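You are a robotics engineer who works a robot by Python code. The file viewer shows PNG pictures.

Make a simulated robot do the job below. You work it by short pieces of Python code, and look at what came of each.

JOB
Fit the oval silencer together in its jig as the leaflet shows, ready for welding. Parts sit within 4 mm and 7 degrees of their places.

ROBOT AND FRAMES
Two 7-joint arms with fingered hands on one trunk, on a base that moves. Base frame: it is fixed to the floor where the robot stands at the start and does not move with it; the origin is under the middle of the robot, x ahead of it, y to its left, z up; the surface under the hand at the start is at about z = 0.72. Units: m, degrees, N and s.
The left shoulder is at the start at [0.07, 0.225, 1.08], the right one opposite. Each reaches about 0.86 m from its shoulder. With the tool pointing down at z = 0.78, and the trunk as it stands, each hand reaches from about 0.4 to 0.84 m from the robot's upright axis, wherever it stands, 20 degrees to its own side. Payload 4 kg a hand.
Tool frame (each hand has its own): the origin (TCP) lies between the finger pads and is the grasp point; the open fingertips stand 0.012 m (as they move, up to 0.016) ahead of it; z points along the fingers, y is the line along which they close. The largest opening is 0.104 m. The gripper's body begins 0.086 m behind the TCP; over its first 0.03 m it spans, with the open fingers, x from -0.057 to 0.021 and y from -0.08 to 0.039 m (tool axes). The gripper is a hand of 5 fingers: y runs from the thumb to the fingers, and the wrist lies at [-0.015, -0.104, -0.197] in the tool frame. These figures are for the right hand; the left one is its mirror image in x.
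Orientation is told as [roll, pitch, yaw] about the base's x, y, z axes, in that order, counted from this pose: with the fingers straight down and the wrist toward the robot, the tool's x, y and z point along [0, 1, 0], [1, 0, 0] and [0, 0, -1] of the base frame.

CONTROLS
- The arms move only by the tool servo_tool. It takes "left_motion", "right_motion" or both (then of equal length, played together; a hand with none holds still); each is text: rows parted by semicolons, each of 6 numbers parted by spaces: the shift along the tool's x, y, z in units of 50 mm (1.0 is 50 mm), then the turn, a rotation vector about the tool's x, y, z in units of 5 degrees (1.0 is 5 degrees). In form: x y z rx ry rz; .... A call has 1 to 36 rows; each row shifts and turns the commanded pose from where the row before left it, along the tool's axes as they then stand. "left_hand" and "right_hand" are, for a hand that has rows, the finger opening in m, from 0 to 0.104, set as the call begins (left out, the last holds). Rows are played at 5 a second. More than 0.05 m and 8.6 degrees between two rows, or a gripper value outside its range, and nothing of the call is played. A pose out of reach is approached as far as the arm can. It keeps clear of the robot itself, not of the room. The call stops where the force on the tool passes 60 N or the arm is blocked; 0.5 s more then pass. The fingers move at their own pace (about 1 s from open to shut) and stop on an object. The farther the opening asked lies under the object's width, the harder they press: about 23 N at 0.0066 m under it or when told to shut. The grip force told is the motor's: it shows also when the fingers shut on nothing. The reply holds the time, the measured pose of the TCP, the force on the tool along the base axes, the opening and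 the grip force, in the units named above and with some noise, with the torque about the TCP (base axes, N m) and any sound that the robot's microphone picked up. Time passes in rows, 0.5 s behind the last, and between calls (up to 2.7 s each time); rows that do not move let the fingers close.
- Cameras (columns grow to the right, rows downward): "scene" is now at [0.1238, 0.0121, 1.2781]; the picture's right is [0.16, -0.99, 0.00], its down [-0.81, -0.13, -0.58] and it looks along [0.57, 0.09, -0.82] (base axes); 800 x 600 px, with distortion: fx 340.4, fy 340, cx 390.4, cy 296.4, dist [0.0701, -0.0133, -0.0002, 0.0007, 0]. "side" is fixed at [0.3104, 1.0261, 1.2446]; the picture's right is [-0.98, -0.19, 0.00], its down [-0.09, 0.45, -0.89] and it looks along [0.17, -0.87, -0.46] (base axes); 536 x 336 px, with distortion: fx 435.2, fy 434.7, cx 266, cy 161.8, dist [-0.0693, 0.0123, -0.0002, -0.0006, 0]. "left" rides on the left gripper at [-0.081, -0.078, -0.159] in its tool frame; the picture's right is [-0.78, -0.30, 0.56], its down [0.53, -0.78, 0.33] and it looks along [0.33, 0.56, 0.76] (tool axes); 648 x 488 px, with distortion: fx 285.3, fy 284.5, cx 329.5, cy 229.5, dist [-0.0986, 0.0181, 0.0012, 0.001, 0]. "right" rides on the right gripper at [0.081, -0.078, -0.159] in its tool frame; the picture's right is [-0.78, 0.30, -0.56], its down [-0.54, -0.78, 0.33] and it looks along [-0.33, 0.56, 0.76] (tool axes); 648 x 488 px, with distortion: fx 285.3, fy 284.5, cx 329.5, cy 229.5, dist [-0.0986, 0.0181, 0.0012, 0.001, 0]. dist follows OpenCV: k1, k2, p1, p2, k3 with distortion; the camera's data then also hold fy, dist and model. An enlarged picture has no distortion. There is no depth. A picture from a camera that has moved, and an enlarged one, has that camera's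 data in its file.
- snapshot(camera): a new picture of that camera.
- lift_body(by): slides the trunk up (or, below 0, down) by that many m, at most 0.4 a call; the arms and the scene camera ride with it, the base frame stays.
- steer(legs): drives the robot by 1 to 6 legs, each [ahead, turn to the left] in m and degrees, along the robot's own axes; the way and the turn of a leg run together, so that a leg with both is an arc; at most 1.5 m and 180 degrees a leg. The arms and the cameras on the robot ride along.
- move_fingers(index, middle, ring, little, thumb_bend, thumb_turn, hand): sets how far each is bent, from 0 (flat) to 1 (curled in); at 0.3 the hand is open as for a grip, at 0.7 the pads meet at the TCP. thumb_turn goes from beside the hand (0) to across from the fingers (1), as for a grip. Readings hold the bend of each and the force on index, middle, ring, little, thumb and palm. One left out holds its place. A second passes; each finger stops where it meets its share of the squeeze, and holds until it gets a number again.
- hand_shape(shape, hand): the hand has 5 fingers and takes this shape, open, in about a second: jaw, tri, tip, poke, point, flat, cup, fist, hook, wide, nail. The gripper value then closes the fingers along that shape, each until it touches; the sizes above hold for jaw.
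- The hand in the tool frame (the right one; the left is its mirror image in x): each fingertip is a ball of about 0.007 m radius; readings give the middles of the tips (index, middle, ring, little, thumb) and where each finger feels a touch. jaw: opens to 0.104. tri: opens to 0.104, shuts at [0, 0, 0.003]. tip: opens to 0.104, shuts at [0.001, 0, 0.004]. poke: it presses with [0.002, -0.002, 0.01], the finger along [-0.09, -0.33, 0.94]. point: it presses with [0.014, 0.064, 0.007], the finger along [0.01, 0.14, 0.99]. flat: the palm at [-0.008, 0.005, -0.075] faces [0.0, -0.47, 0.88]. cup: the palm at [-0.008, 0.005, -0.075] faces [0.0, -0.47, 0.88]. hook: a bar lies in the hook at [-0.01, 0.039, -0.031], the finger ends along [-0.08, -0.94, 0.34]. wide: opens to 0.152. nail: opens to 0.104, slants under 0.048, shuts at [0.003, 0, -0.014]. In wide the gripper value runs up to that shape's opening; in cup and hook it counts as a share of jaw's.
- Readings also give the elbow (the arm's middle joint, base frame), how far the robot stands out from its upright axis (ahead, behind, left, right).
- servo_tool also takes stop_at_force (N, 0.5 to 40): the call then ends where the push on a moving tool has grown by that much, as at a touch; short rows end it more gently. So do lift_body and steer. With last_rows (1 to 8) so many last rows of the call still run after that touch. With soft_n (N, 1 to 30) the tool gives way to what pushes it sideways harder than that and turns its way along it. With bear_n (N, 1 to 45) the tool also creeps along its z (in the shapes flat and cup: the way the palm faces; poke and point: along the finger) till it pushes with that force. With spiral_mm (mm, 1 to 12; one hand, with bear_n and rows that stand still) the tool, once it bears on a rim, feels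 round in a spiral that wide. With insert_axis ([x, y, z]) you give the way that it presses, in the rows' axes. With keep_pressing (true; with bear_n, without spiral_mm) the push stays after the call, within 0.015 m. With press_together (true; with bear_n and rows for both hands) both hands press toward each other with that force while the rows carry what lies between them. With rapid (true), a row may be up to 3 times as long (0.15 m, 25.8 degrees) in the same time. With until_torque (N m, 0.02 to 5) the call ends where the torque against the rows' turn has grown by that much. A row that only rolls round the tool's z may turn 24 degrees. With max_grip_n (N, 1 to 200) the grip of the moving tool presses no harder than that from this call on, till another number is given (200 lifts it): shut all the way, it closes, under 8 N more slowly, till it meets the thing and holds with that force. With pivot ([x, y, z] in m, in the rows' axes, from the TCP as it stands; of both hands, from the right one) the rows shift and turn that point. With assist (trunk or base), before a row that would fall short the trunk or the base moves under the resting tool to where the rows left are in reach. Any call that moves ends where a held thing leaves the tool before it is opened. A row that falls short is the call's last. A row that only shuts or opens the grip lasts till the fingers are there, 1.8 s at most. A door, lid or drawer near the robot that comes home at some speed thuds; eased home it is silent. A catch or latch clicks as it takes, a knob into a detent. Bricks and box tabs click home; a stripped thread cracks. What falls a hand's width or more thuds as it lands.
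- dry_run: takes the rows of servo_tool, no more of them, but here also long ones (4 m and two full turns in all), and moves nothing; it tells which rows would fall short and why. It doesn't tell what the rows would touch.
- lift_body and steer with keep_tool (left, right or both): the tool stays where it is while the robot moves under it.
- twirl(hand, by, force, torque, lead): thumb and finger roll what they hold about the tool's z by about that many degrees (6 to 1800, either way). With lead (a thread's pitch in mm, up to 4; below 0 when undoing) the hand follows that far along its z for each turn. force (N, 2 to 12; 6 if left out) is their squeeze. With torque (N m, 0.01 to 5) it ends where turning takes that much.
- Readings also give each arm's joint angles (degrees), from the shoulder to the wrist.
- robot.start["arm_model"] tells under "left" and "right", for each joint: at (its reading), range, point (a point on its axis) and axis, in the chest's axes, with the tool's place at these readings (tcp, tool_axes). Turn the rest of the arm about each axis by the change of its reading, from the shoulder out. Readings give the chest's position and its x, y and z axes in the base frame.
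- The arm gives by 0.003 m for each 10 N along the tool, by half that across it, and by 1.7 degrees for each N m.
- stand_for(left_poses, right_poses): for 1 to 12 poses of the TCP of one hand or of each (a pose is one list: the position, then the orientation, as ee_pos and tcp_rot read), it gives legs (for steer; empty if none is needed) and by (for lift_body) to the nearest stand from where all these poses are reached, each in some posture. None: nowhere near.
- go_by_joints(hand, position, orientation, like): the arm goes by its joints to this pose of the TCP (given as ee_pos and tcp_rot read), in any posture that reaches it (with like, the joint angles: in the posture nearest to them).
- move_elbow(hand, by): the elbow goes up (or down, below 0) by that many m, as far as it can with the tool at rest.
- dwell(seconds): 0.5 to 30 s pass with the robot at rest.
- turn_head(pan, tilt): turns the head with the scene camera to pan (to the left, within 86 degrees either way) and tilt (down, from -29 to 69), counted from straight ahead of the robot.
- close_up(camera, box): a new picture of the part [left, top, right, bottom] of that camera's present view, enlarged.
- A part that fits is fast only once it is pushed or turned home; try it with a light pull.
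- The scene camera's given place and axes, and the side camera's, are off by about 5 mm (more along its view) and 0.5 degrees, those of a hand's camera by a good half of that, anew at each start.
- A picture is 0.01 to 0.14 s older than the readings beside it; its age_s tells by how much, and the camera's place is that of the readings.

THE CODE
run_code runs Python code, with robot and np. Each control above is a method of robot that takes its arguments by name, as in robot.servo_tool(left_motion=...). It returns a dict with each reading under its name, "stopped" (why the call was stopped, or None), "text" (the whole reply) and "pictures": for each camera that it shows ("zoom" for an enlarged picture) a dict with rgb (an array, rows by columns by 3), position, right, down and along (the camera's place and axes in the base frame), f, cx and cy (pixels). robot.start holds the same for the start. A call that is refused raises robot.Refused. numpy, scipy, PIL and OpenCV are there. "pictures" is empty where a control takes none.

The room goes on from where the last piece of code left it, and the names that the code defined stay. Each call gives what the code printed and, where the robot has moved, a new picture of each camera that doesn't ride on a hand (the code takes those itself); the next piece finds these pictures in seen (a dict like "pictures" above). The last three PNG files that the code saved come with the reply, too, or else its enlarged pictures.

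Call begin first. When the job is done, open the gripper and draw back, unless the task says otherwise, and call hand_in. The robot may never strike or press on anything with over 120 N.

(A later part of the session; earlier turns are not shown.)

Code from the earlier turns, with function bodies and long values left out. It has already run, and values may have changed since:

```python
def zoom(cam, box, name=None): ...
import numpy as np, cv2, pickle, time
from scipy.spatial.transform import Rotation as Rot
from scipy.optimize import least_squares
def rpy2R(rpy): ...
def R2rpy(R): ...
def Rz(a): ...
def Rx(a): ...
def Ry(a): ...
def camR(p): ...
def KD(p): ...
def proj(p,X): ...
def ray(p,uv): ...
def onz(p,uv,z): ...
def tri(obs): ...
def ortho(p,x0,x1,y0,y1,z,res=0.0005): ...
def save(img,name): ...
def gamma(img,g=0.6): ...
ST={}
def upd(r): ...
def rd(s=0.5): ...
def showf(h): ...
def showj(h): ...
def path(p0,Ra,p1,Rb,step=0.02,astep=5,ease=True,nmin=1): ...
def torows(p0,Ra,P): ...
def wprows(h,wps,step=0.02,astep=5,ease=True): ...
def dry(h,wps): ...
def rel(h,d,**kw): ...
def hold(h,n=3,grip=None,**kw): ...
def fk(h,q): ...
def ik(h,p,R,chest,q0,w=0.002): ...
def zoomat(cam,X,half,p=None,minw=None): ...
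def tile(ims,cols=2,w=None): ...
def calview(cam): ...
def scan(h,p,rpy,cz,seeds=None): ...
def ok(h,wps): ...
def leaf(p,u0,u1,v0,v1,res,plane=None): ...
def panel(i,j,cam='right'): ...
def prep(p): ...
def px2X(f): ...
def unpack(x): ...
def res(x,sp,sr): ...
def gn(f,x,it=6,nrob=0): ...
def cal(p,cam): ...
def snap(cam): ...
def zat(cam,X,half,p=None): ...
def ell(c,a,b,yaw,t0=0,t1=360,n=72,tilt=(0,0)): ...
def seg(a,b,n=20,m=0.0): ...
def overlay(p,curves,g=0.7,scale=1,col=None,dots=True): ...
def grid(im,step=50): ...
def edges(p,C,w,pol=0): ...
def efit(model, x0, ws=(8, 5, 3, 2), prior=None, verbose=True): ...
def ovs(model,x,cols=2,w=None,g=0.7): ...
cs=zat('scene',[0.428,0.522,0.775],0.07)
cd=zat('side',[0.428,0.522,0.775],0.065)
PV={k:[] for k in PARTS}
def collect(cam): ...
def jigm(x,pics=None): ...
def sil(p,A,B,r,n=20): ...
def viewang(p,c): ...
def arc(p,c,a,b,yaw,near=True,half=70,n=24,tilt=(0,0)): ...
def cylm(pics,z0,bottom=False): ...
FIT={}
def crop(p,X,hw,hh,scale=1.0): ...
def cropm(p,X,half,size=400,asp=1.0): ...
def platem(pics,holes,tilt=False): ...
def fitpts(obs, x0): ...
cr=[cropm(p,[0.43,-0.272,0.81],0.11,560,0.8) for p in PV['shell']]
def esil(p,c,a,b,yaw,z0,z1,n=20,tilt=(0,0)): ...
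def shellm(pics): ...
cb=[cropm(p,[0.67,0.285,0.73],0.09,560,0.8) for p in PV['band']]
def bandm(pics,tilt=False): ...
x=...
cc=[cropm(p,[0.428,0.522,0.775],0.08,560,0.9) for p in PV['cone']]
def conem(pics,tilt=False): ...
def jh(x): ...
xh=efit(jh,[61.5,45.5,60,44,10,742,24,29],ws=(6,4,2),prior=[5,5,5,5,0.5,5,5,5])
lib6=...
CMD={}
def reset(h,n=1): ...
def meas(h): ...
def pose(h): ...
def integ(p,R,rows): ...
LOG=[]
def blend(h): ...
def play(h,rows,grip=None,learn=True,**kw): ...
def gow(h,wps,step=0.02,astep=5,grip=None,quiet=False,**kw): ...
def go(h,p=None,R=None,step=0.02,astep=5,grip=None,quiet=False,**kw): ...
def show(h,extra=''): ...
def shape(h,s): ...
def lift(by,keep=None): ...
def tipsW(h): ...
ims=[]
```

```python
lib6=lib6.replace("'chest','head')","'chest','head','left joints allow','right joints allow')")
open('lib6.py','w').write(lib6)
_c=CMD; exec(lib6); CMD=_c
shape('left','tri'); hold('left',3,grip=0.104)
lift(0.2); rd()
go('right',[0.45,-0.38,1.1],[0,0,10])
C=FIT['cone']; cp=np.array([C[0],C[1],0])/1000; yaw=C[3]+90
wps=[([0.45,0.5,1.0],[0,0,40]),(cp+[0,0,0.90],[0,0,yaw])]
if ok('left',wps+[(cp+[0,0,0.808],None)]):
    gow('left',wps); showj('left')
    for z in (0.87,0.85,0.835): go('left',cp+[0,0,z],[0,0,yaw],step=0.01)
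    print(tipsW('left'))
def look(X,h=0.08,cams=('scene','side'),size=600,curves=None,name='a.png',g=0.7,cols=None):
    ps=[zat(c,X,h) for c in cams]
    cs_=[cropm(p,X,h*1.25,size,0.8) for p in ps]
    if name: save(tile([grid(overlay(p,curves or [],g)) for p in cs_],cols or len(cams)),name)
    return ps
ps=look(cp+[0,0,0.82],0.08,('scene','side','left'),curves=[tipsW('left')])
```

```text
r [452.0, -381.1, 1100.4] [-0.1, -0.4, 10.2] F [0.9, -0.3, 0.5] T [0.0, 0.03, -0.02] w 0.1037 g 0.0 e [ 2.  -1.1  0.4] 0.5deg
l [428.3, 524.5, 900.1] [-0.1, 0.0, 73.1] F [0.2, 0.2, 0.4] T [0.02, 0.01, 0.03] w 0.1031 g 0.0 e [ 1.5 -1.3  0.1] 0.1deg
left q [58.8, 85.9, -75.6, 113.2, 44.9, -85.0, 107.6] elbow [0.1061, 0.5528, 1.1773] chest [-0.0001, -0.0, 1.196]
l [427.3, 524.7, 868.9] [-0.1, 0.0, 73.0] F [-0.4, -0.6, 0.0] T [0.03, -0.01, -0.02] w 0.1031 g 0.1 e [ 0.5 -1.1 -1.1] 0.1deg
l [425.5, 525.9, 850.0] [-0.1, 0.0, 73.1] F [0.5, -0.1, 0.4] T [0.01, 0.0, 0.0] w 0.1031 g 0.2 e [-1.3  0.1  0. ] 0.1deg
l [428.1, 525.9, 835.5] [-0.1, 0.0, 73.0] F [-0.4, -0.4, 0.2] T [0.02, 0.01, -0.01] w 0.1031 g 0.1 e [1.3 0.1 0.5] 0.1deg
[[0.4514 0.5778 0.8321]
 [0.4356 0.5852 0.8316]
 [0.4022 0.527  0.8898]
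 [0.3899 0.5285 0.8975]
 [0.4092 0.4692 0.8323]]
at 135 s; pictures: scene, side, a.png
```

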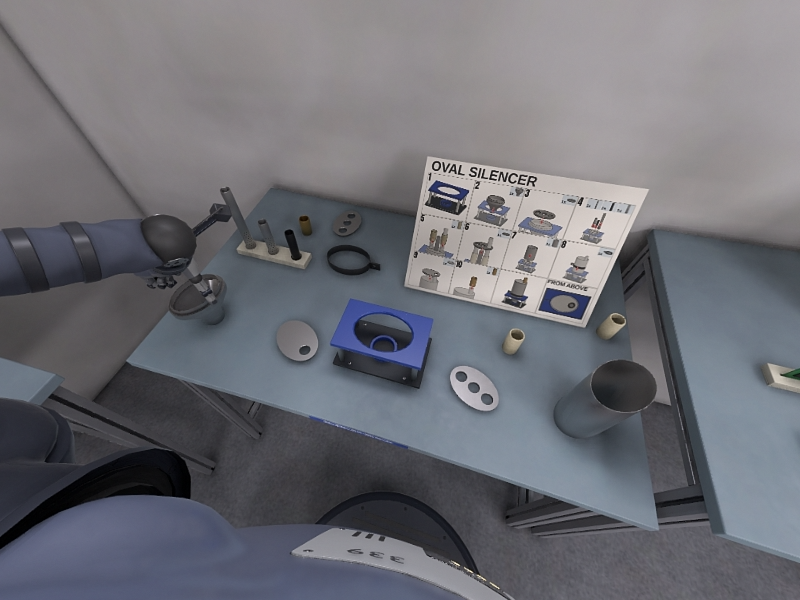

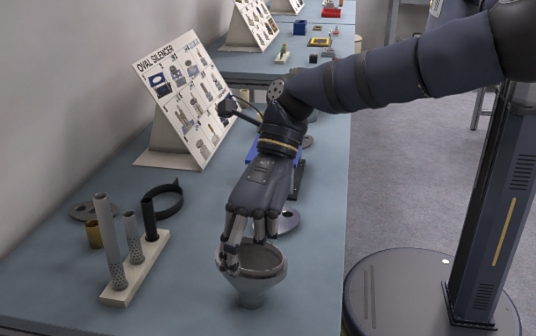

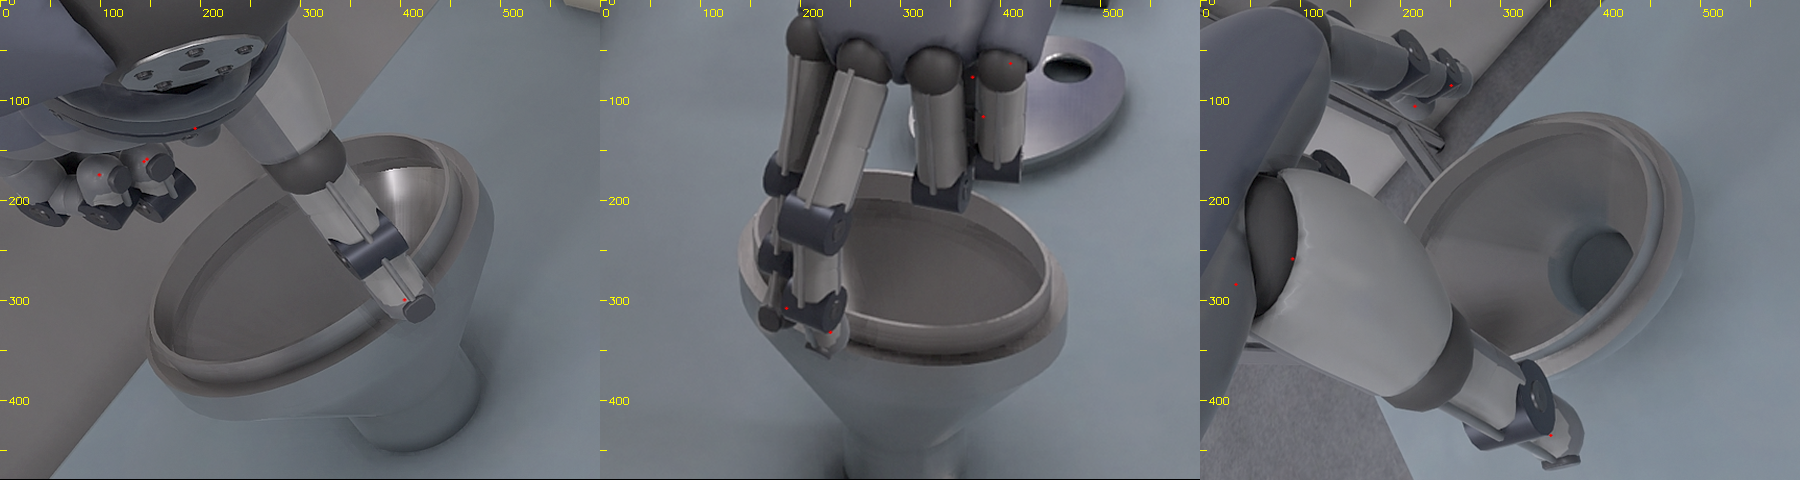

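```python
go('left',cp+[0,0,0.8075],None,step=0.008,stop_at_force=4)
hold('left',4,grip=0.094,max_grip_n=15); show('left')
hold('left',8,grip=0.07,max_grip_n=15); show('left'); showf('left')
if ST['left_grip_width']>0.078:
    rel('left',[0,0,0.02],step=0.005); r=rd(1.0); print(r['left_mean force']); showf('left')
ps=look(cp+[0,0,0.80],0.08,('scene','side','left'),curves=[tipsW('left')])
```

```text
l [426.5, 525.7, 807.0] [-0.1, 0.0, 73.0] F [-0.3, -0.3, 0.1] T [0.01, -0.01, 0.01] w 0.1031 g 0.1 e [-0.3 -0.1 -0.5] 0.1deg
l [426.7, 525.9, 806.7] [-0.1, 0.0, 73.0] F [-0.8, 0.7, -0.3] T [0.01, 0.04, 0.02] w 0.0935 g 0.0 
l [426.7, 525.8, 806.8] [-0.1, -0.1, 73.0] F [-0.1, -1.6, 0.1] T [0.01, 0.0, -0.01] w 0.0827 g 14.8 
left tri bend [0.39, 0.39, 1.0, 1.0, 0.39, 0.98] ff [7.1, 6.7, 0.1, 0.1, 14.4, 0.0] 
   tips [[-0.0082, 0.0468, 0.0052], [0.0091, 0.0485, 0.0047], [0.0255, -0.0054, -0.0649], [0.0366, -0.0058, -0.071], [0.0005, -0.0465, 0.0027]] {'left_touch': [[-0.0084, 0.0433, 0.0039], [0.0092, 0.0436, 0.0038], None, None, [0.0005, -0.042, 0.0028]]}
l [427.1, 527.0, 827.6] [-0.1, 0.0, 73.0] F [-0.1, 0.3, -2.4] T [0.0, -0.03, -0.03] w 0.0828 g 15.1 e [0.3 1.2 0.2] 0.1deg
[0.02, 0.23, -3.13]
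left tri bend [0.39, 0.39, 1.0, 1.0, 0.39, 0.98] ff [7.3, 6.7, 0.1, 0.0, 13.9, 0.0] 
   tips [[-0.0082, 0.0468, 0.0052], [0.0091, 0.0485, 0.0047], [0.0255, -0.0054, -0.0649], [0.0366, -0.0058, -0.071], [0.0005, -0.0465, 0.0027]] {'left_touch': [[-0.0075, 0.0431, 0.0033], [0.009, 0.0427, 0.0044], None, None, [-0.0004, -0.0419, 0.0022]]}
at 142 s; pictures: scene, side, a.png
```

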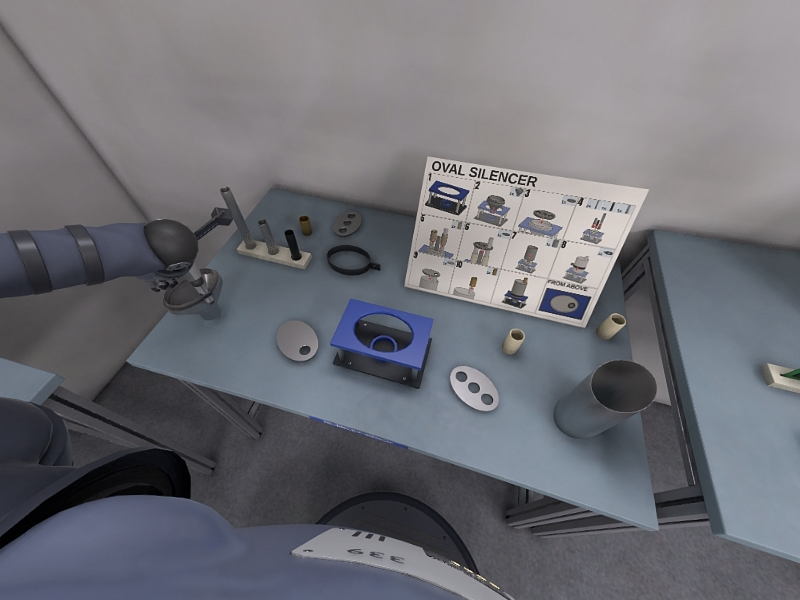

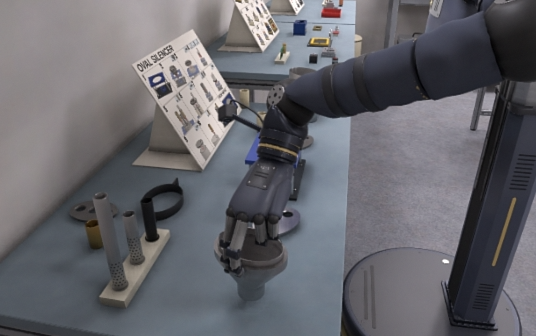

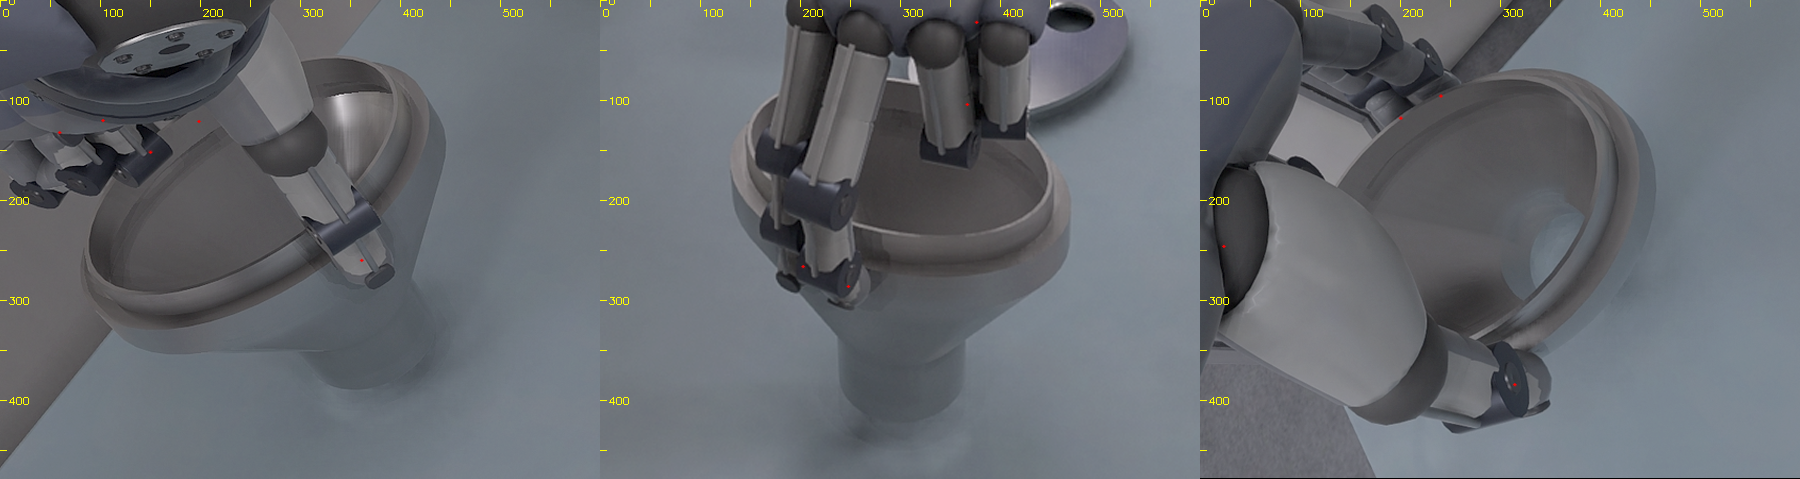

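```python
J=np.array([0.4514,0.1273,0.0])
wps=[(cp+[0,0,0.94],None),(J+[0,0,0.94],[0,0,0])]
if ok('left',wps+[(J+[0,0,0.82],None)]):
    gow('left',wps,step=0.015,astep=3); showj('left'); go('left',J+[0,0,0.91],[0,0,0],step=0.01); rd()
    p,R=pose('left'); 
    CX=FIT['cone'].copy(); CX[4:12]=[51.5,35.5,0,10,7.5,12,22,97.5]
    def conep(pics):
        def m(x):
            C=x[:3]/1000; yaw=x[3]; tl=x[4:6]; M=[]; u=Rot.from_rotvec(np.radians([tl[0],tl[1],0])).as_matrix()[:,2]
            for p in pics:
                M+=[(p,ell(C,0.0515,0.0355,yaw,tilt=tl)),(p,arc(p,C-u*0.01,0.059,0.043,yaw,True,100,tilt=tl))]
                M+=[(p,s) for s in sil(p,C-u*0.095,C-u*0.081,0.022,10)]+[(p,arc(p,C-u*0.097,0.022,0.022,0,True,70,tilt=tl))]
            return M
        return m
    ps=look(p+[0,0,-0.03],0.08,('scene','side','left'),name=None)
    x=efit(conep(ps[:2]),np.r_[p*1000+[0,0,11],90,0,0],ws=(8,5,3,2))
    cc=[cropm(q,p+[0,0,-0.03],0.09,600,0.9) for q in ps]
    save(ovs(conep(cc),x,3),'a.png'); print(p)
```

```text
l [452.3, 127.6, 938.2] [-0.1, 0.0, 0.1] F [-0.7, -0.1, -4.1] T [0.01, 0.01, -0.04] w 0.0827 g 15.5 e [ 0.9  0.3 -1.8] 0.1deg
left q [68.1, 45.8, -79.5, 132.3, 38.2, -91.5, 82.0] elbow [0.2957, 0.4488, 1.108] chest [0.0007, -0.0001, 1.1964]
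l [452.0, 128.3, 910.4] [-0.1, 0.0, 0.2] F [0.1, 0.3, -3.6] T [0.04, -0.01, 0.0] w 0.0827 g 14.6 e [0.6 1.  0.4] 0.2deg
fit [453.38 128.89 919.36  89.34  -0.64   0.16] | sc 31/72 0.17, sc 19/24 0.09, sc 0/10 -1.00, sc 0/10 1.14, sc 17/24 0.36, si 43/72 0.34, si 17/24 0.20, si 7/10 0.55, si 6/10 0.30, si 19/24 0.31
[0.4515 0.1274 0.91  ]
at 153 s; pictures: scene, side, a.png
```

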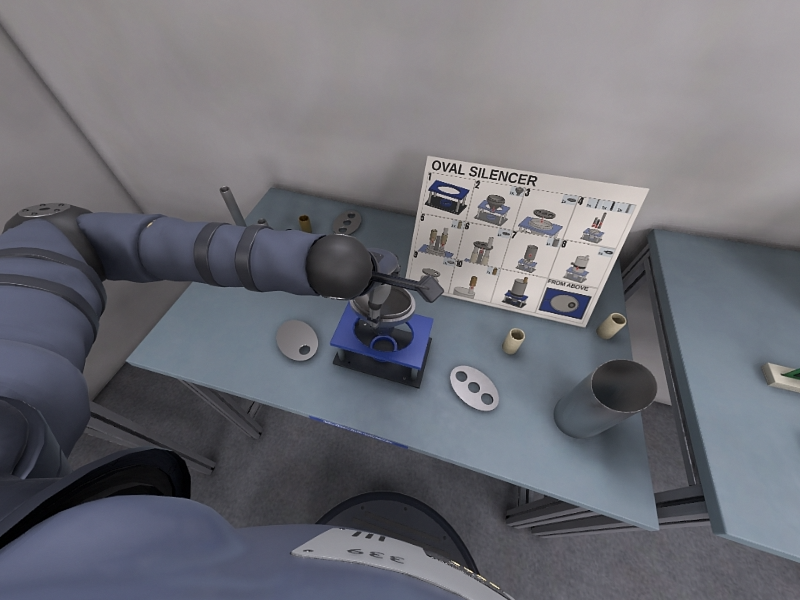

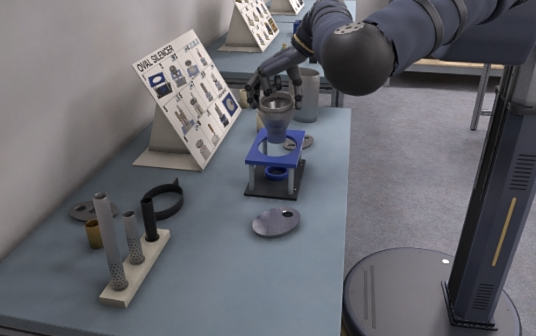

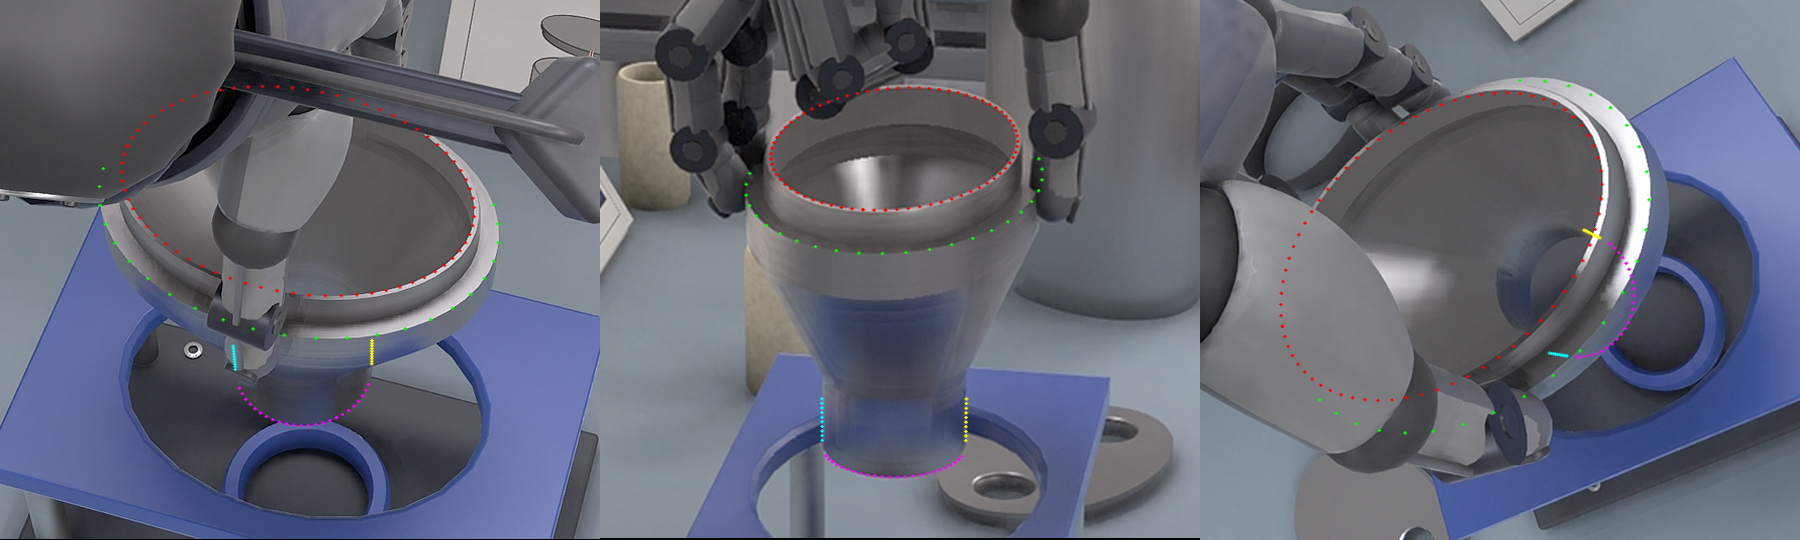

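```python
def tR(tl): return Rot.from_rotvec(np.radians([tl[0],tl[1],0])).as_matrix()
def objR(yaw,tl=(0,0)): return tR(tl)@Rz(yaw)
HELD={}
def sethold(h,C,Ro):
    p,R=pose(h); HELD[h]=(R.T@(np.array(C)-p),R.T@Ro); print('in hand',np.round(HELD[h][0]*1000,1))
def handfor(h,C,Ro):
    t,Q=HELD[h]; R=Ro@Q.T; return np.array(C)-R@t,R
def objnow(h):
    p,R=pose(h); t,Q=HELD[h]; return p+R@t,R@Q
def put(h,C,Ro,**kw): return go(h,*handfor(h,C,Ro),**kw)
sethold('left',x[:3]/1000,objR(x[3],x[4:6]))
put('left',J+[0,0,0.90],objR(90),step=0.01); put('left',J+[0,0,0.848],objR(90),step=0.01,stop_at_force=4); rd()
ps=look(J+[0,0,0.80],0.08,('scene','side'),name=None)
x=efit(conep(ps[:2]),np.r_[J[:2]*1000,848,90,0,0],ws=(5,3,2))
cc=[cropm(q,J+[0,0,0.80],0.09,600,0.9) for q in ps]
save(ovs(conep(cc),x,2),'a.png')
```

```text
in hand [ 1.5  1.9 -9.3]
l [450.3, 125.9, 891.1] [0.6, -0.3, 0.7] F [-0.8, 0.5, -3.3] T [0.02, -0.01, 0.02] w 0.0827 g 15.1 e [0.8 0.  0.4] 0.1deg
l [450.2, 125.9, 837.7] [0.6, -0.2, 0.7] F [-0.4, -0.2, -3.6] T [0.0, 0.0, -0.03] w 0.0827 g 14.8 e [ 0.7  0.  -1. ] 0.1deg
fit [451.58 127.2  847.73  89.59   0.01  -0.06] | sc 25/72 0.16, sc 13/24 0.18, sc 5/10 0.23, sc 1/10 0.19, sc 3/24 1.47, si 46/72 0.12, si 15/24 0.21, si 0/10 -1.00, si 0/10 -1.00, si 18/24 0.27
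at 157 s; pictures: scene, side, a.png
```

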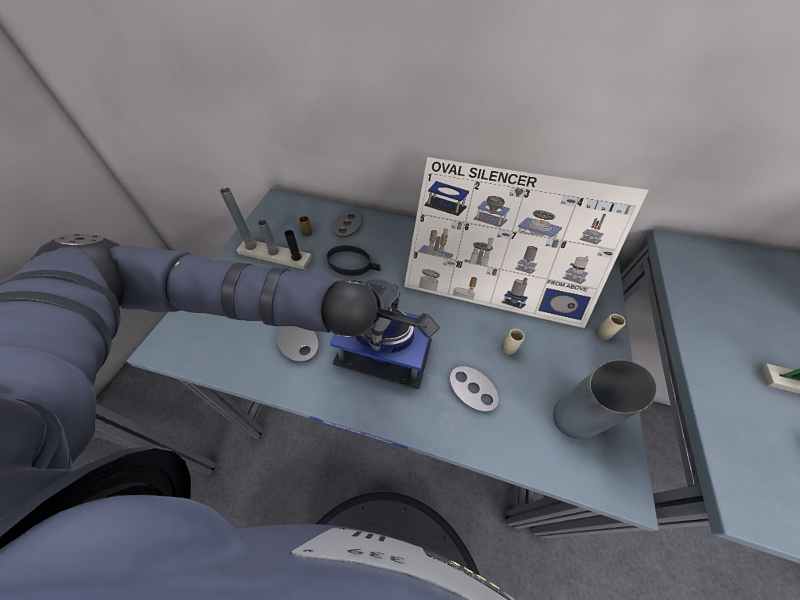

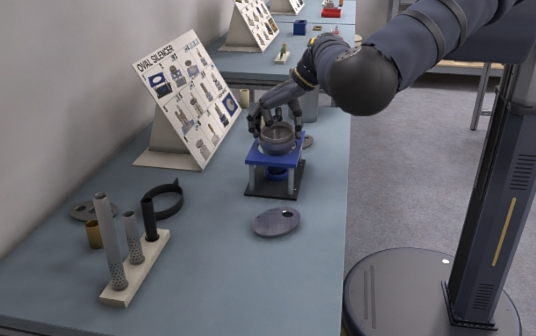

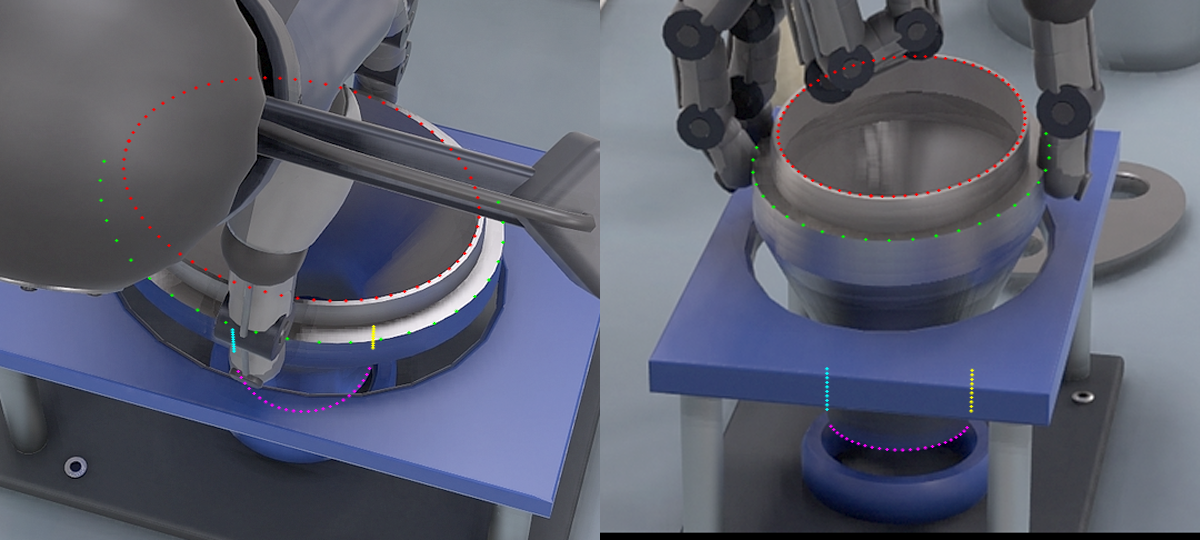

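```python
sethold('left',x[:3]/1000,objR(x[3],x[4:6]))
put('left',J+[0,0,0.842],objR(90),step=0.003)
put('left',J+[0,0,0.8305],objR(90),step=0.0015,stop_at_force=2.5); r=rd(); print(r['left_mean force']); showf('left')
ps=look(J+[0,0,0.80],0.08,('scene','side'),name=None)
x=efit(conep(ps[:2]),np.r_[J[:2]*1000,objnow('left')[0][2]*1000,90,0,0],ws=(5,3,2))
if x[2]<834:
    hold('left',5,grip=0.085); hold('left',4,grip=0.098); show('left')
    rel('left',[0,0,0.05],step=0.01); go('left',[0.5,0.36,1.0],[0,0,0]); rd()
    ps=look(J+[0,0,0.80],0.08,('scene','side'),name=None)
    x=efit(conep(ps[:2]),np.r_[J[:2]*1000,826,90,0,0],ws=(5,3,2))
cc=[cropm(q,J+[0,0,0.80],0.09,600,0.9) for q in ps]
save(ovs(conep(cc),x,2),'a.png')
```

```text
in hand [ 1.4  2.  -9.1]
l [450.2, 126.1, 831.7] [0.5, -0.2, 1.1] F [-0.4, 0.3, -2.9] T [-0.02, -0.02, -0.01] w 0.0827 g 15.2 e [ 0.8  0.1 -1.1] 0.2deg
  >> ["stopped in row 10 (left hand): the force on the tool changed by as much as was asked; the commanded pose now lies on the row's line, as far along as the tool got"]
STOPPED stopped in row 10 (left hand): the force on the tool changed by as much as was asked; the commanded pose now lies on the row's line, as far along as the tool got
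l [451.1, 126.4, 822.9] [0.6, -0.3, 1.1] F [-0.6, 0.4, -2.8] T [-0.01, -0.02, 0.01] w 0.082 g 14.9 e [1.7 0.4 1.6] 0.2deg
[-0.14, 0.27, -2.32]
left tri bend [0.39, 0.39, 1.0, 1.0, 0.39, 0.98] ff [7.0, 8.3, 0.0, 0.0, 14.2, 0.0] 
   tips [[-0.0082, 0.0468, 0.0052], [0.0092, 0.0471, 0.0035], [0.0255, -0.0054, -0.0649], [0.0366, -0.0058, -0.071], [-0.0005, -0.0476, 0.003]] {'left_touch': [[-0.0085, 0.0429, 0.004], [0.0072, 0.0432, 0.0055], None, None, [-0.0011, -0.042, 0.0014]]}
fit [451.13 126.74 831.66  90.25   0.52  -0.36] | sc 22/72 0.14, sc 10/24 0.27, sc 0/10 -1.00, sc 0/10 -1.00, sc 4/24 1.16, si 51/72 0.22, si 15/24 0.28, si 2/10 0.77, si 5/10 0.35, si 0/24 2.15
l [451.3, 125.7, 821.9] [0.6, -0.3, 1.1] F [0.8, -0.2, -0.4] T [-0.01, 0.01, 0.04] w 0.0967 g 0.0 
l [450.4, 126.1, 872.4] [0.6, -0.2, 1.1] F [0.2, 0.0, 0.0] T [0.01, -0.05, 0.01] w 0.0967 g 0.1 e [-0.7 -0.3 -0.5] 0.1deg
l [499.6, 361.0, 999.3] [0.4, 0.3, 0.2] F [-0.3, 0.6, 0.3] T [-0.02, 0.03, 0.01] w 0.0967 g 0.1 e [-0.4  1.  -0.7] 0.5deg
fit [451.56 126.94 826.37  90.46   0.14   0.09] | sc 66/72 0.34, sc 20/24 0.33, sc 2/10 0.45, sc 1/10 0.62, sc 0/24 1.15, si 45/72 0.31, si 21/24 0.45, si 5/10 0.38, si 4/10 0.10, si 5/24 0.24
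at 170 s; pictures: scene, side, a.png
```

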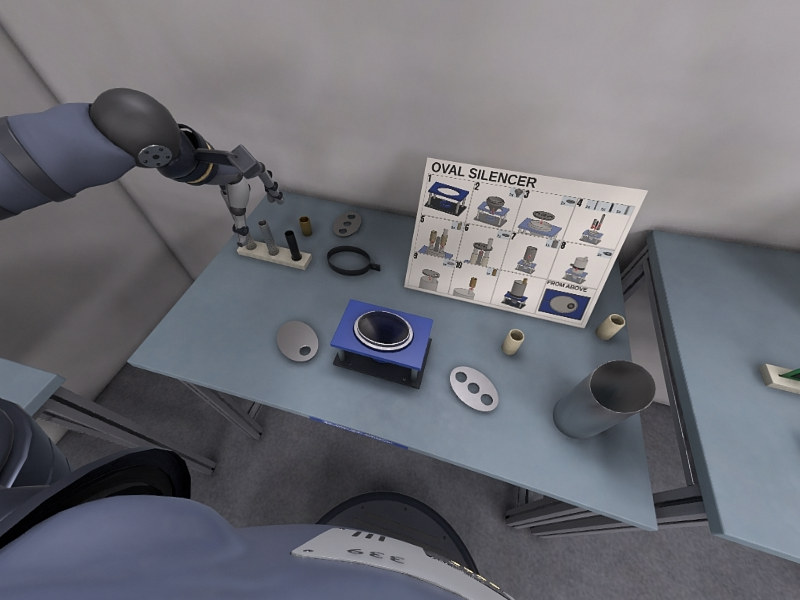

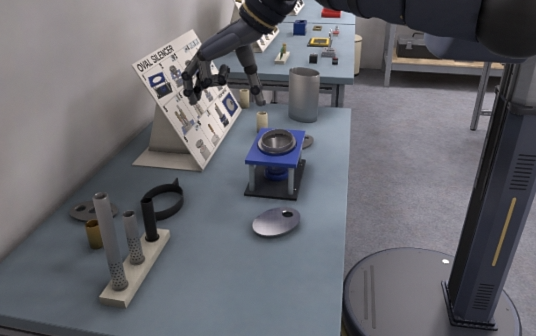

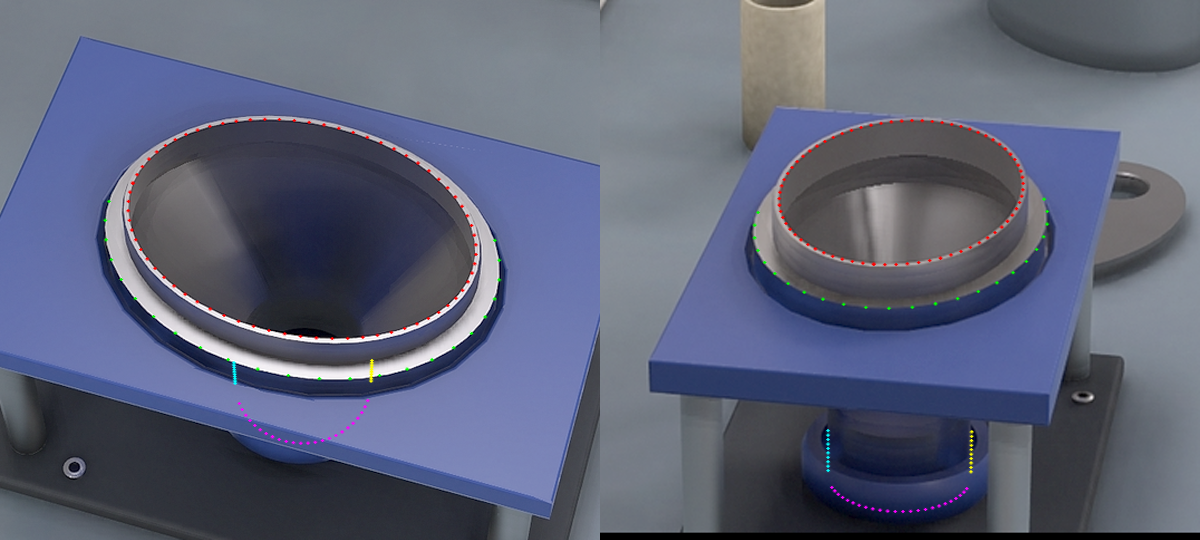

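```python
CONE=x.copy()
def play(h,rows,grip=None,learn=True,**kw):
    for i in range(0,len(rows),36):
        rr=rows[i:i+36]; a={h+'_motion':'; '.join(rr)}
        if grip is not None and i==0: a[h+'_hand']=grip
        r=upd(robot.servo_tool(**a,**kw))
        snd=[l for l in r['text'].split('\n') if not any(l.startswith(k) for k in ('left_','right_','clock','trunk','robot x','stands','chest','head','left joints allow','right joints allow','stopped in'))]
        if snd: print('  >>',snd)
        if any(k in kw for k in('bear_n','soft_n')):
            reset(h)
        elif r['stopped']:
            if 'as much as was asked' in r['stopped']:
                P=[pose(h)]
                for row in rr: P.append(integ(*P[-1],[row]))
                q=meas(h)[0]; best=None
                for (a0,A0),(a1,A1) in zip(P[:-1],P[1:]):
                    d=a1-a0; t=np.clip((q-a0)@d/(d@d+1e-12),0,1); e=np.linalg.norm(a0+t*d-q)
                    if best is None or e<best[0]: best=(e,a0+t*d,A0)
                CMD[h]=[best[1],best[2],3]
            else: reset(h)
        else:
            p,R=integ(CMD[h][0],CMD[h][1],rr); moved=np.linalg.norm(p-CMD[h][0])>0.003
            CMD[h][0],CMD[h][1]=p,R
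            if learn and moved: blend(h)
        if r['stopped']: print('STOPPED',r['stopped'][:90]); break
    return r
B=FIT['baf1']; bp=np.array([B[0],B[1],0])/1000; yaw=B[3]-90
shape('right','tri')
wps=[([0.45,-0.12,1.0],[0,0,-10]),(bp+[0,0,0.85],[0,0,yaw])]
if ok('right',wps+[(bp+[0,0,0.73],None),(bp+[0,0,0.88],None),(J+[0,0,0.88],[0,0,0]),(J+[0,0,0.83],None)]):
    gow('right',wps,grip=0.095); showj('right')
    for z in (0.82,0.80,0.78): go('right',bp+[0,0,z],[0,0,yaw],step=0.01)
z1=zat('right',bp+[0,0,0.728],0.045)
if ok('left',[([0.68,0.36,1.0],[0,-15,0]),([0.72,0.38,0.90],[0,-15,0])]):
    go('left',[0.68,0.36,1.0],[0,-15,0]); go('left',[0.72,0.37,0.92],[0,-15,0]); showj('left')
z2=zat('left',FIT['baf2'][:3]/1000,0.04)
save(tile([gamma(z1['rgb']),gamma(z2['rgb'])]),'a.png')
```

```text
r [426.4, -71.9, 848.3] [0.0, -0.2, -29.6] F [0.5, 0.6, 0.2] T [-0.03, 0.01, -0.01] w 0.0922 g 0.0 e [ 2.4 -0.1 -1.7] 0.5deg
right q [71.0, 23.2, -101.8, 119.9, 36.1, -106.4, 127.4] elbow [0.3657, -0.3355, 1.0943] chest [0.0002, 0.0002, 1.1993]
r [424.5, -71.1, 821.1] [0.0, -0.2, -30.1] F [-0.2, 0.6, -0.3] T [-0.01, 0.03, 0.02] w 0.0922 g 0.0 e [0.5 0.7 1.1] 0.2deg
r [424.3, -70.3, 800.0] [0.0, -0.2, -30.1] F [0.1, 0.8, 0.0] T [-0.02, 0.02, 0.02] w 0.0922 g 0.1 e [0.3 1.5 0. ] 0.2deg
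r [425.5, -71.4, 780.4] [0.0, -0.2, -30.2] F [0.9, 1.0, 0.2] T [-0.02, 0.0, 0.03] w 0.0922 g 0.2 e [1.5 0.4 0.4] 0.3deg
l [679.9, 360.2, 999.0] [0.0, -14.7, -0.3] F [0.6, -0.1, 0.5] T [-0.01, 0.01, -0.01] w 0.0967 g 0.1 e [-0.1  0.2 -1. ] 0.4deg
l [720.7, 369.8, 919.8] [0.2, -15.1, -0.4] F [-0.5, 0.2, -0.3] T [0.02, 0.0, -0.03] w 0.0967 g 0.1 e [ 0.7 -0.2 -0.2] 0.4deg
left q [67.9, 52.3, -74.8, 73.8, 50.7, -36.8, 34.9] elbow [0.2756, 0.4756, 1.1216] chest [-0.0001, -0.0001, 1.1978]
at 185 s; pictures: scene, side, a.png
```

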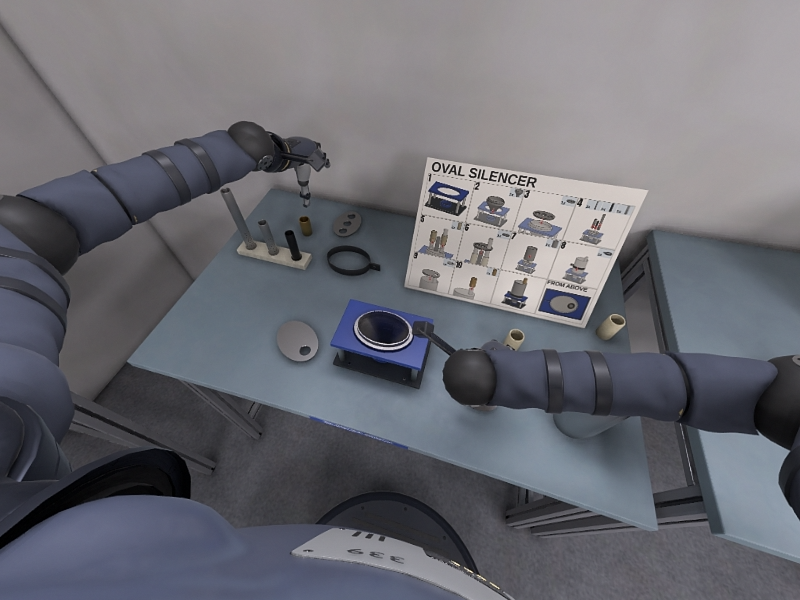

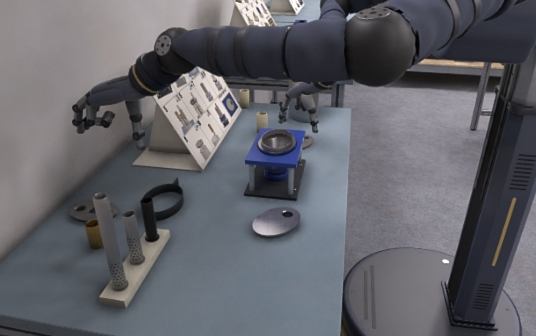

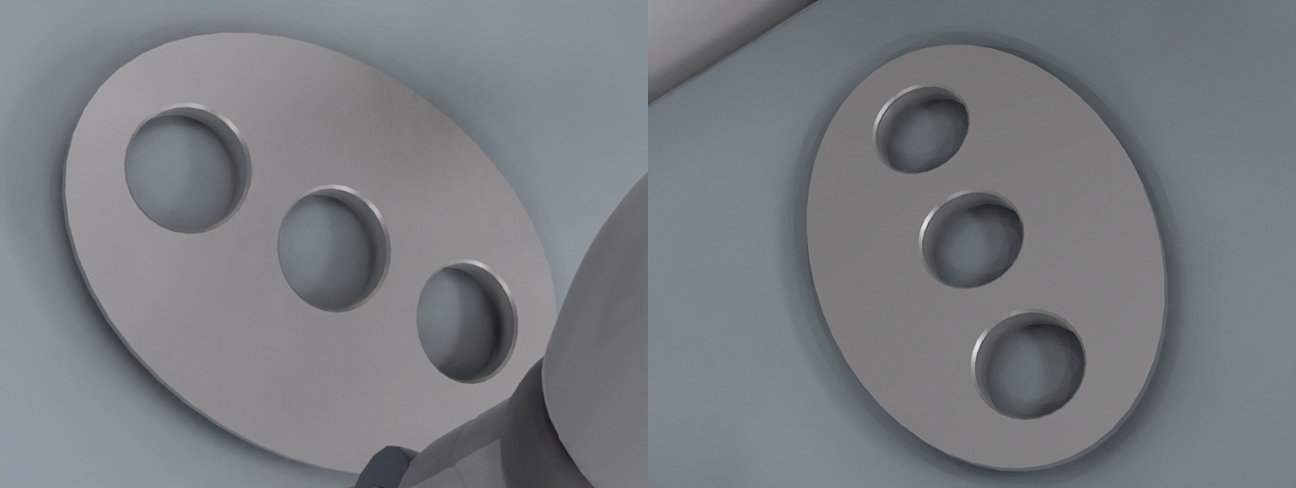

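```python
gow('left',[([0.68,0.36,1.02],[0,-15,0]),([0.52,0.42,1.06],[0,0,-20])])
go('right',bp+[0,0,0.745],[0,0,yaw],step=0.008,grip=0.088)
go('right',bp+[0,0,0.727],[0,0,yaw],step=0.001,stop_at_force=4); r=rd(); print(r['right_mean force'],pose('right')[0]); showf('right'); print(tipsW('right'))
ps=look(bp+[0,0,0.73],0.06,('scene','side','right'),size=560)
```

```text
l [519.8, 420.3, 1060.7] [-0.2, 0.1, -20.1] F [0.6, -0.9, -0.3] T [-0.04, -0.03, -0.04] w 0.0967 g 0.0 e [-0.2  0.3  0.7] 0.2deg
r [424.1, -70.9, 744.0] [0.0, -0.2, -30.1] F [0.9, 0.5, -0.6] T [-0.01, -0.03, 0.04] w 0.0881 g 0.0 e [ 0.1  0.9 -1. ] 0.2deg
STOPPED stopped in row 18 (right hand): the force on the tool changed by as much as was asked; the
r [423.6, -71.8, 730.4] [0.0, -0.3, -30.1] F [-0.5, -0.5, 1.4] T [-0.03, -0.04, 0.0] w 0.0881 g 0.0 e [-0.4 -0.   3.4] 0.3deg
[-0.09, -0.04, 1.08] [ 0.424  -0.0718  0.7304]
right tri bend [0.36, 0.36, 0.95, 0.96, 0.36, 0.98] ff [0.0, 0.7, 0.1, 0.0, 0.0, 0.0] 
   tips [[0.0089, 0.0507, 0.0046], [-0.0091, 0.0513, 0.0043], [-0.0249, -0.0068, -0.0557], [-0.037, -0.0078, -0.0608], [0.0002, -0.052, 0.0026]] {'right_touch': [None, [-0.012, 0.0533, 0.0119], None, None, None]}
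[[ 0.4724 -0.0894  0.7258]
 [ 0.4639 -0.1053  0.7261]
 [ 0.4056 -0.0899  0.7861]
 [ 0.3987 -0.0999  0.7912]
 [ 0.3791 -0.0456  0.7278]]
at 195 s; pictures: scene, side, a.png
```

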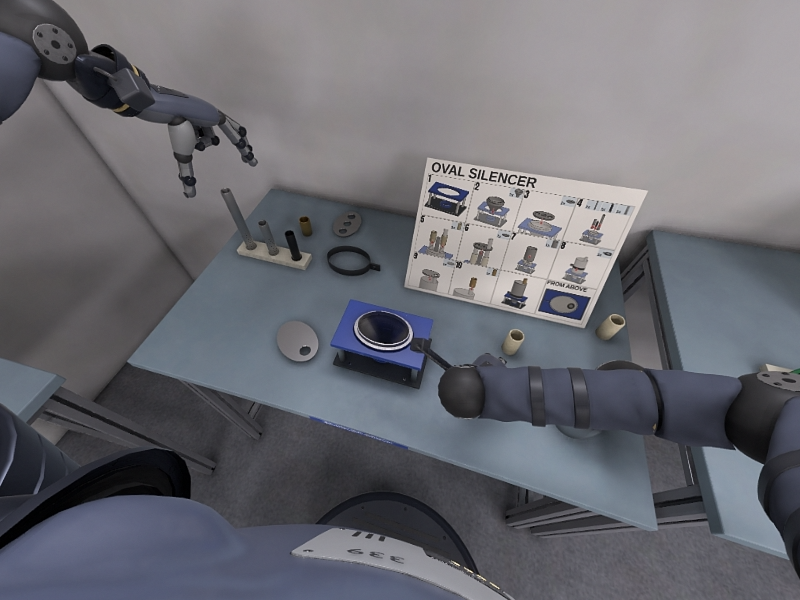

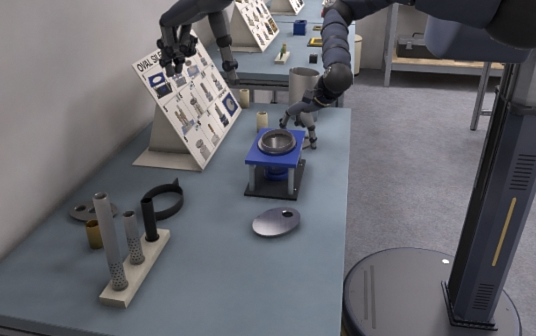

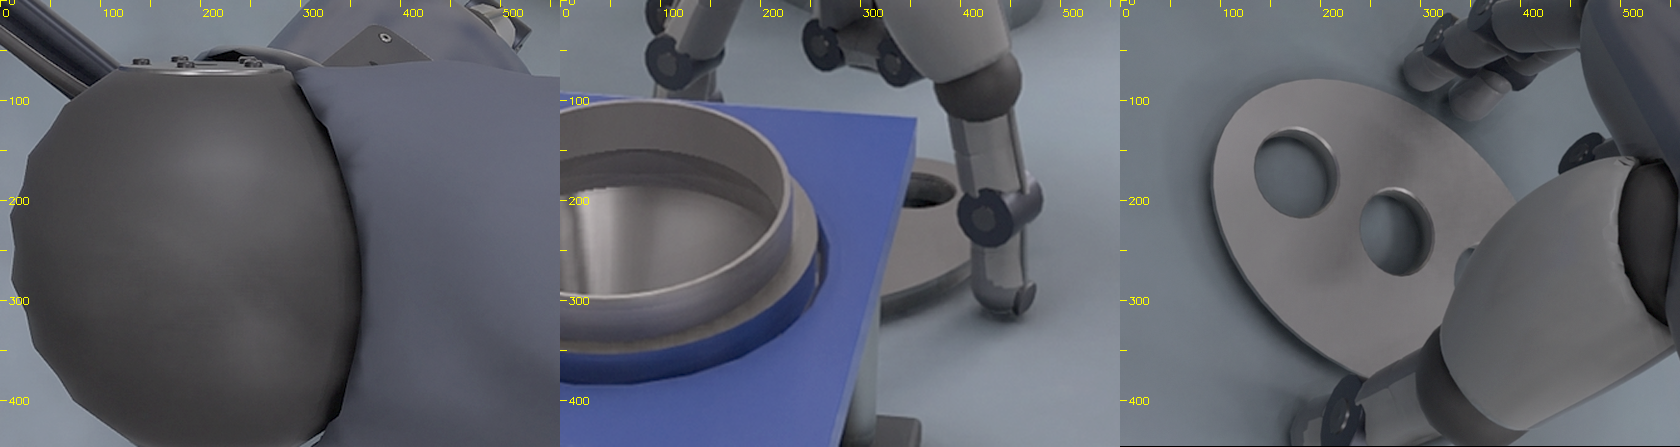

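```python
p,R=pose('right'); Rt=R@Rx(-0.8)
go('right',p+[0,0,0.001],Rt,grip=0.081); hold('right',3)
go('right',p+[0,0,-0.0005],Rt,step=0.0005); r=rd(); print(r['right_mean force']); showf('right')
hold('right',8,grip=0.06,max_grip_n=12); show('right'); showf('right')
if ST['right_grip_width']>0.066:
    rel('right',[0,0,0.015],step=0.003); r=rd(1.0); print(r['right_mean force']); showf('right')
ps=look(bp+[0,0,0.745],0.06,('side','right'),size=560)
```

```text
r [423.8, -72.5, 733.7] [0.1, -1.0, -30.1] F [-0.6, 0.6, 4.0] T [-0.01, 0.05, -0.01] w 0.0793 g 0.0 e [-0.2 -0.7  2.3] 0.2deg
r [424.8, -71.6, 732.7] [0.0, -0.9, -30.2] F [-0.6, -0.7, 1.8] T [0.05, 0.08, 0.0] w 0.0825 g 0.0 e [0.8 0.2 2.8] 0.2deg
[-0.18, -0.06, 1.79]
right tri bend [0.39, 0.39, 0.95, 0.96, 0.38, 0.98] ff [0.0, 0.4, 0.1, 0.1, 2.1, 0.0] 
   tips [[0.008, 0.0486, 0.0039], [-0.0095, 0.0481, 0.0044], [-0.025, -0.0064, -0.0557], [-0.0366, -0.008, -0.0615], [0.0, -0.0488, 0.0025]] {'right_touch': [None, [-0.0131, 0.0489, 0.0121], None, None, [0.0033, -0.0544, 0.0114]]}
r [424.4, -71.0, 731.8] [0.1, -0.6, -30.2] F [-0.4, 1.2, 3.1] T [0.1, 0.11, 0.05] w 0.0691 g 11.9 
right tri bend [0.44, 0.44, 1.0, 1.0, 0.43, 0.99] ff [4.9, 4.7, 0.0, 0.1, 13.1, 0.1] 
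   tips [[0.0087, 0.0407, 0.0033], [-0.0094, 0.041, 0.0029], [-0.0248, -0.0049, -0.065], [-0.0376, -0.0055, -0.0703], [-0.0004, -0.0429, 0.0041]] {'right_touch': [[0.008, 0.0357, 0.0047], [-0.0074, 0.0365, 0.0041], None, None, [0.0012, -0.04, 0.0047]]}
STOPPED stopped in row 7 (right hand): the held thing left the tool; the commanded pose is now the
r [424.7, -71.3, 744.9] [0.0, -1.0, -30.3] F [-0.4, -0.3, -0.1] T [0.01, 0.0, -0.03] w 0.0596 g 0.1 e [0.7 0.5 0. ] 0.3deg
[-0.1, 0.18, 0.09]
right tri bend [0.47, 0.47, 0.95, 0.96, 0.47, 1.0] ff [0.0, 0.0, 0.1, 0.0, 0.1, 0.0] 
   tips [[0.0081, 0.0367, 0.0039], [-0.0086, 0.037, 0.0038], [-0.0251, -0.0072, -0.0567], [-0.0366, -0.009, -0.0618], [-0.0007, -0.0376, 0.0036]] {'right_touch': [[0.008, 0.0357, 0.0047], [-0.0074, 0.0365, 0.0041], None, None, [0.0012, -0.04, 0.0047]]}
at 203 s; pictures: scene, side, a.png
```

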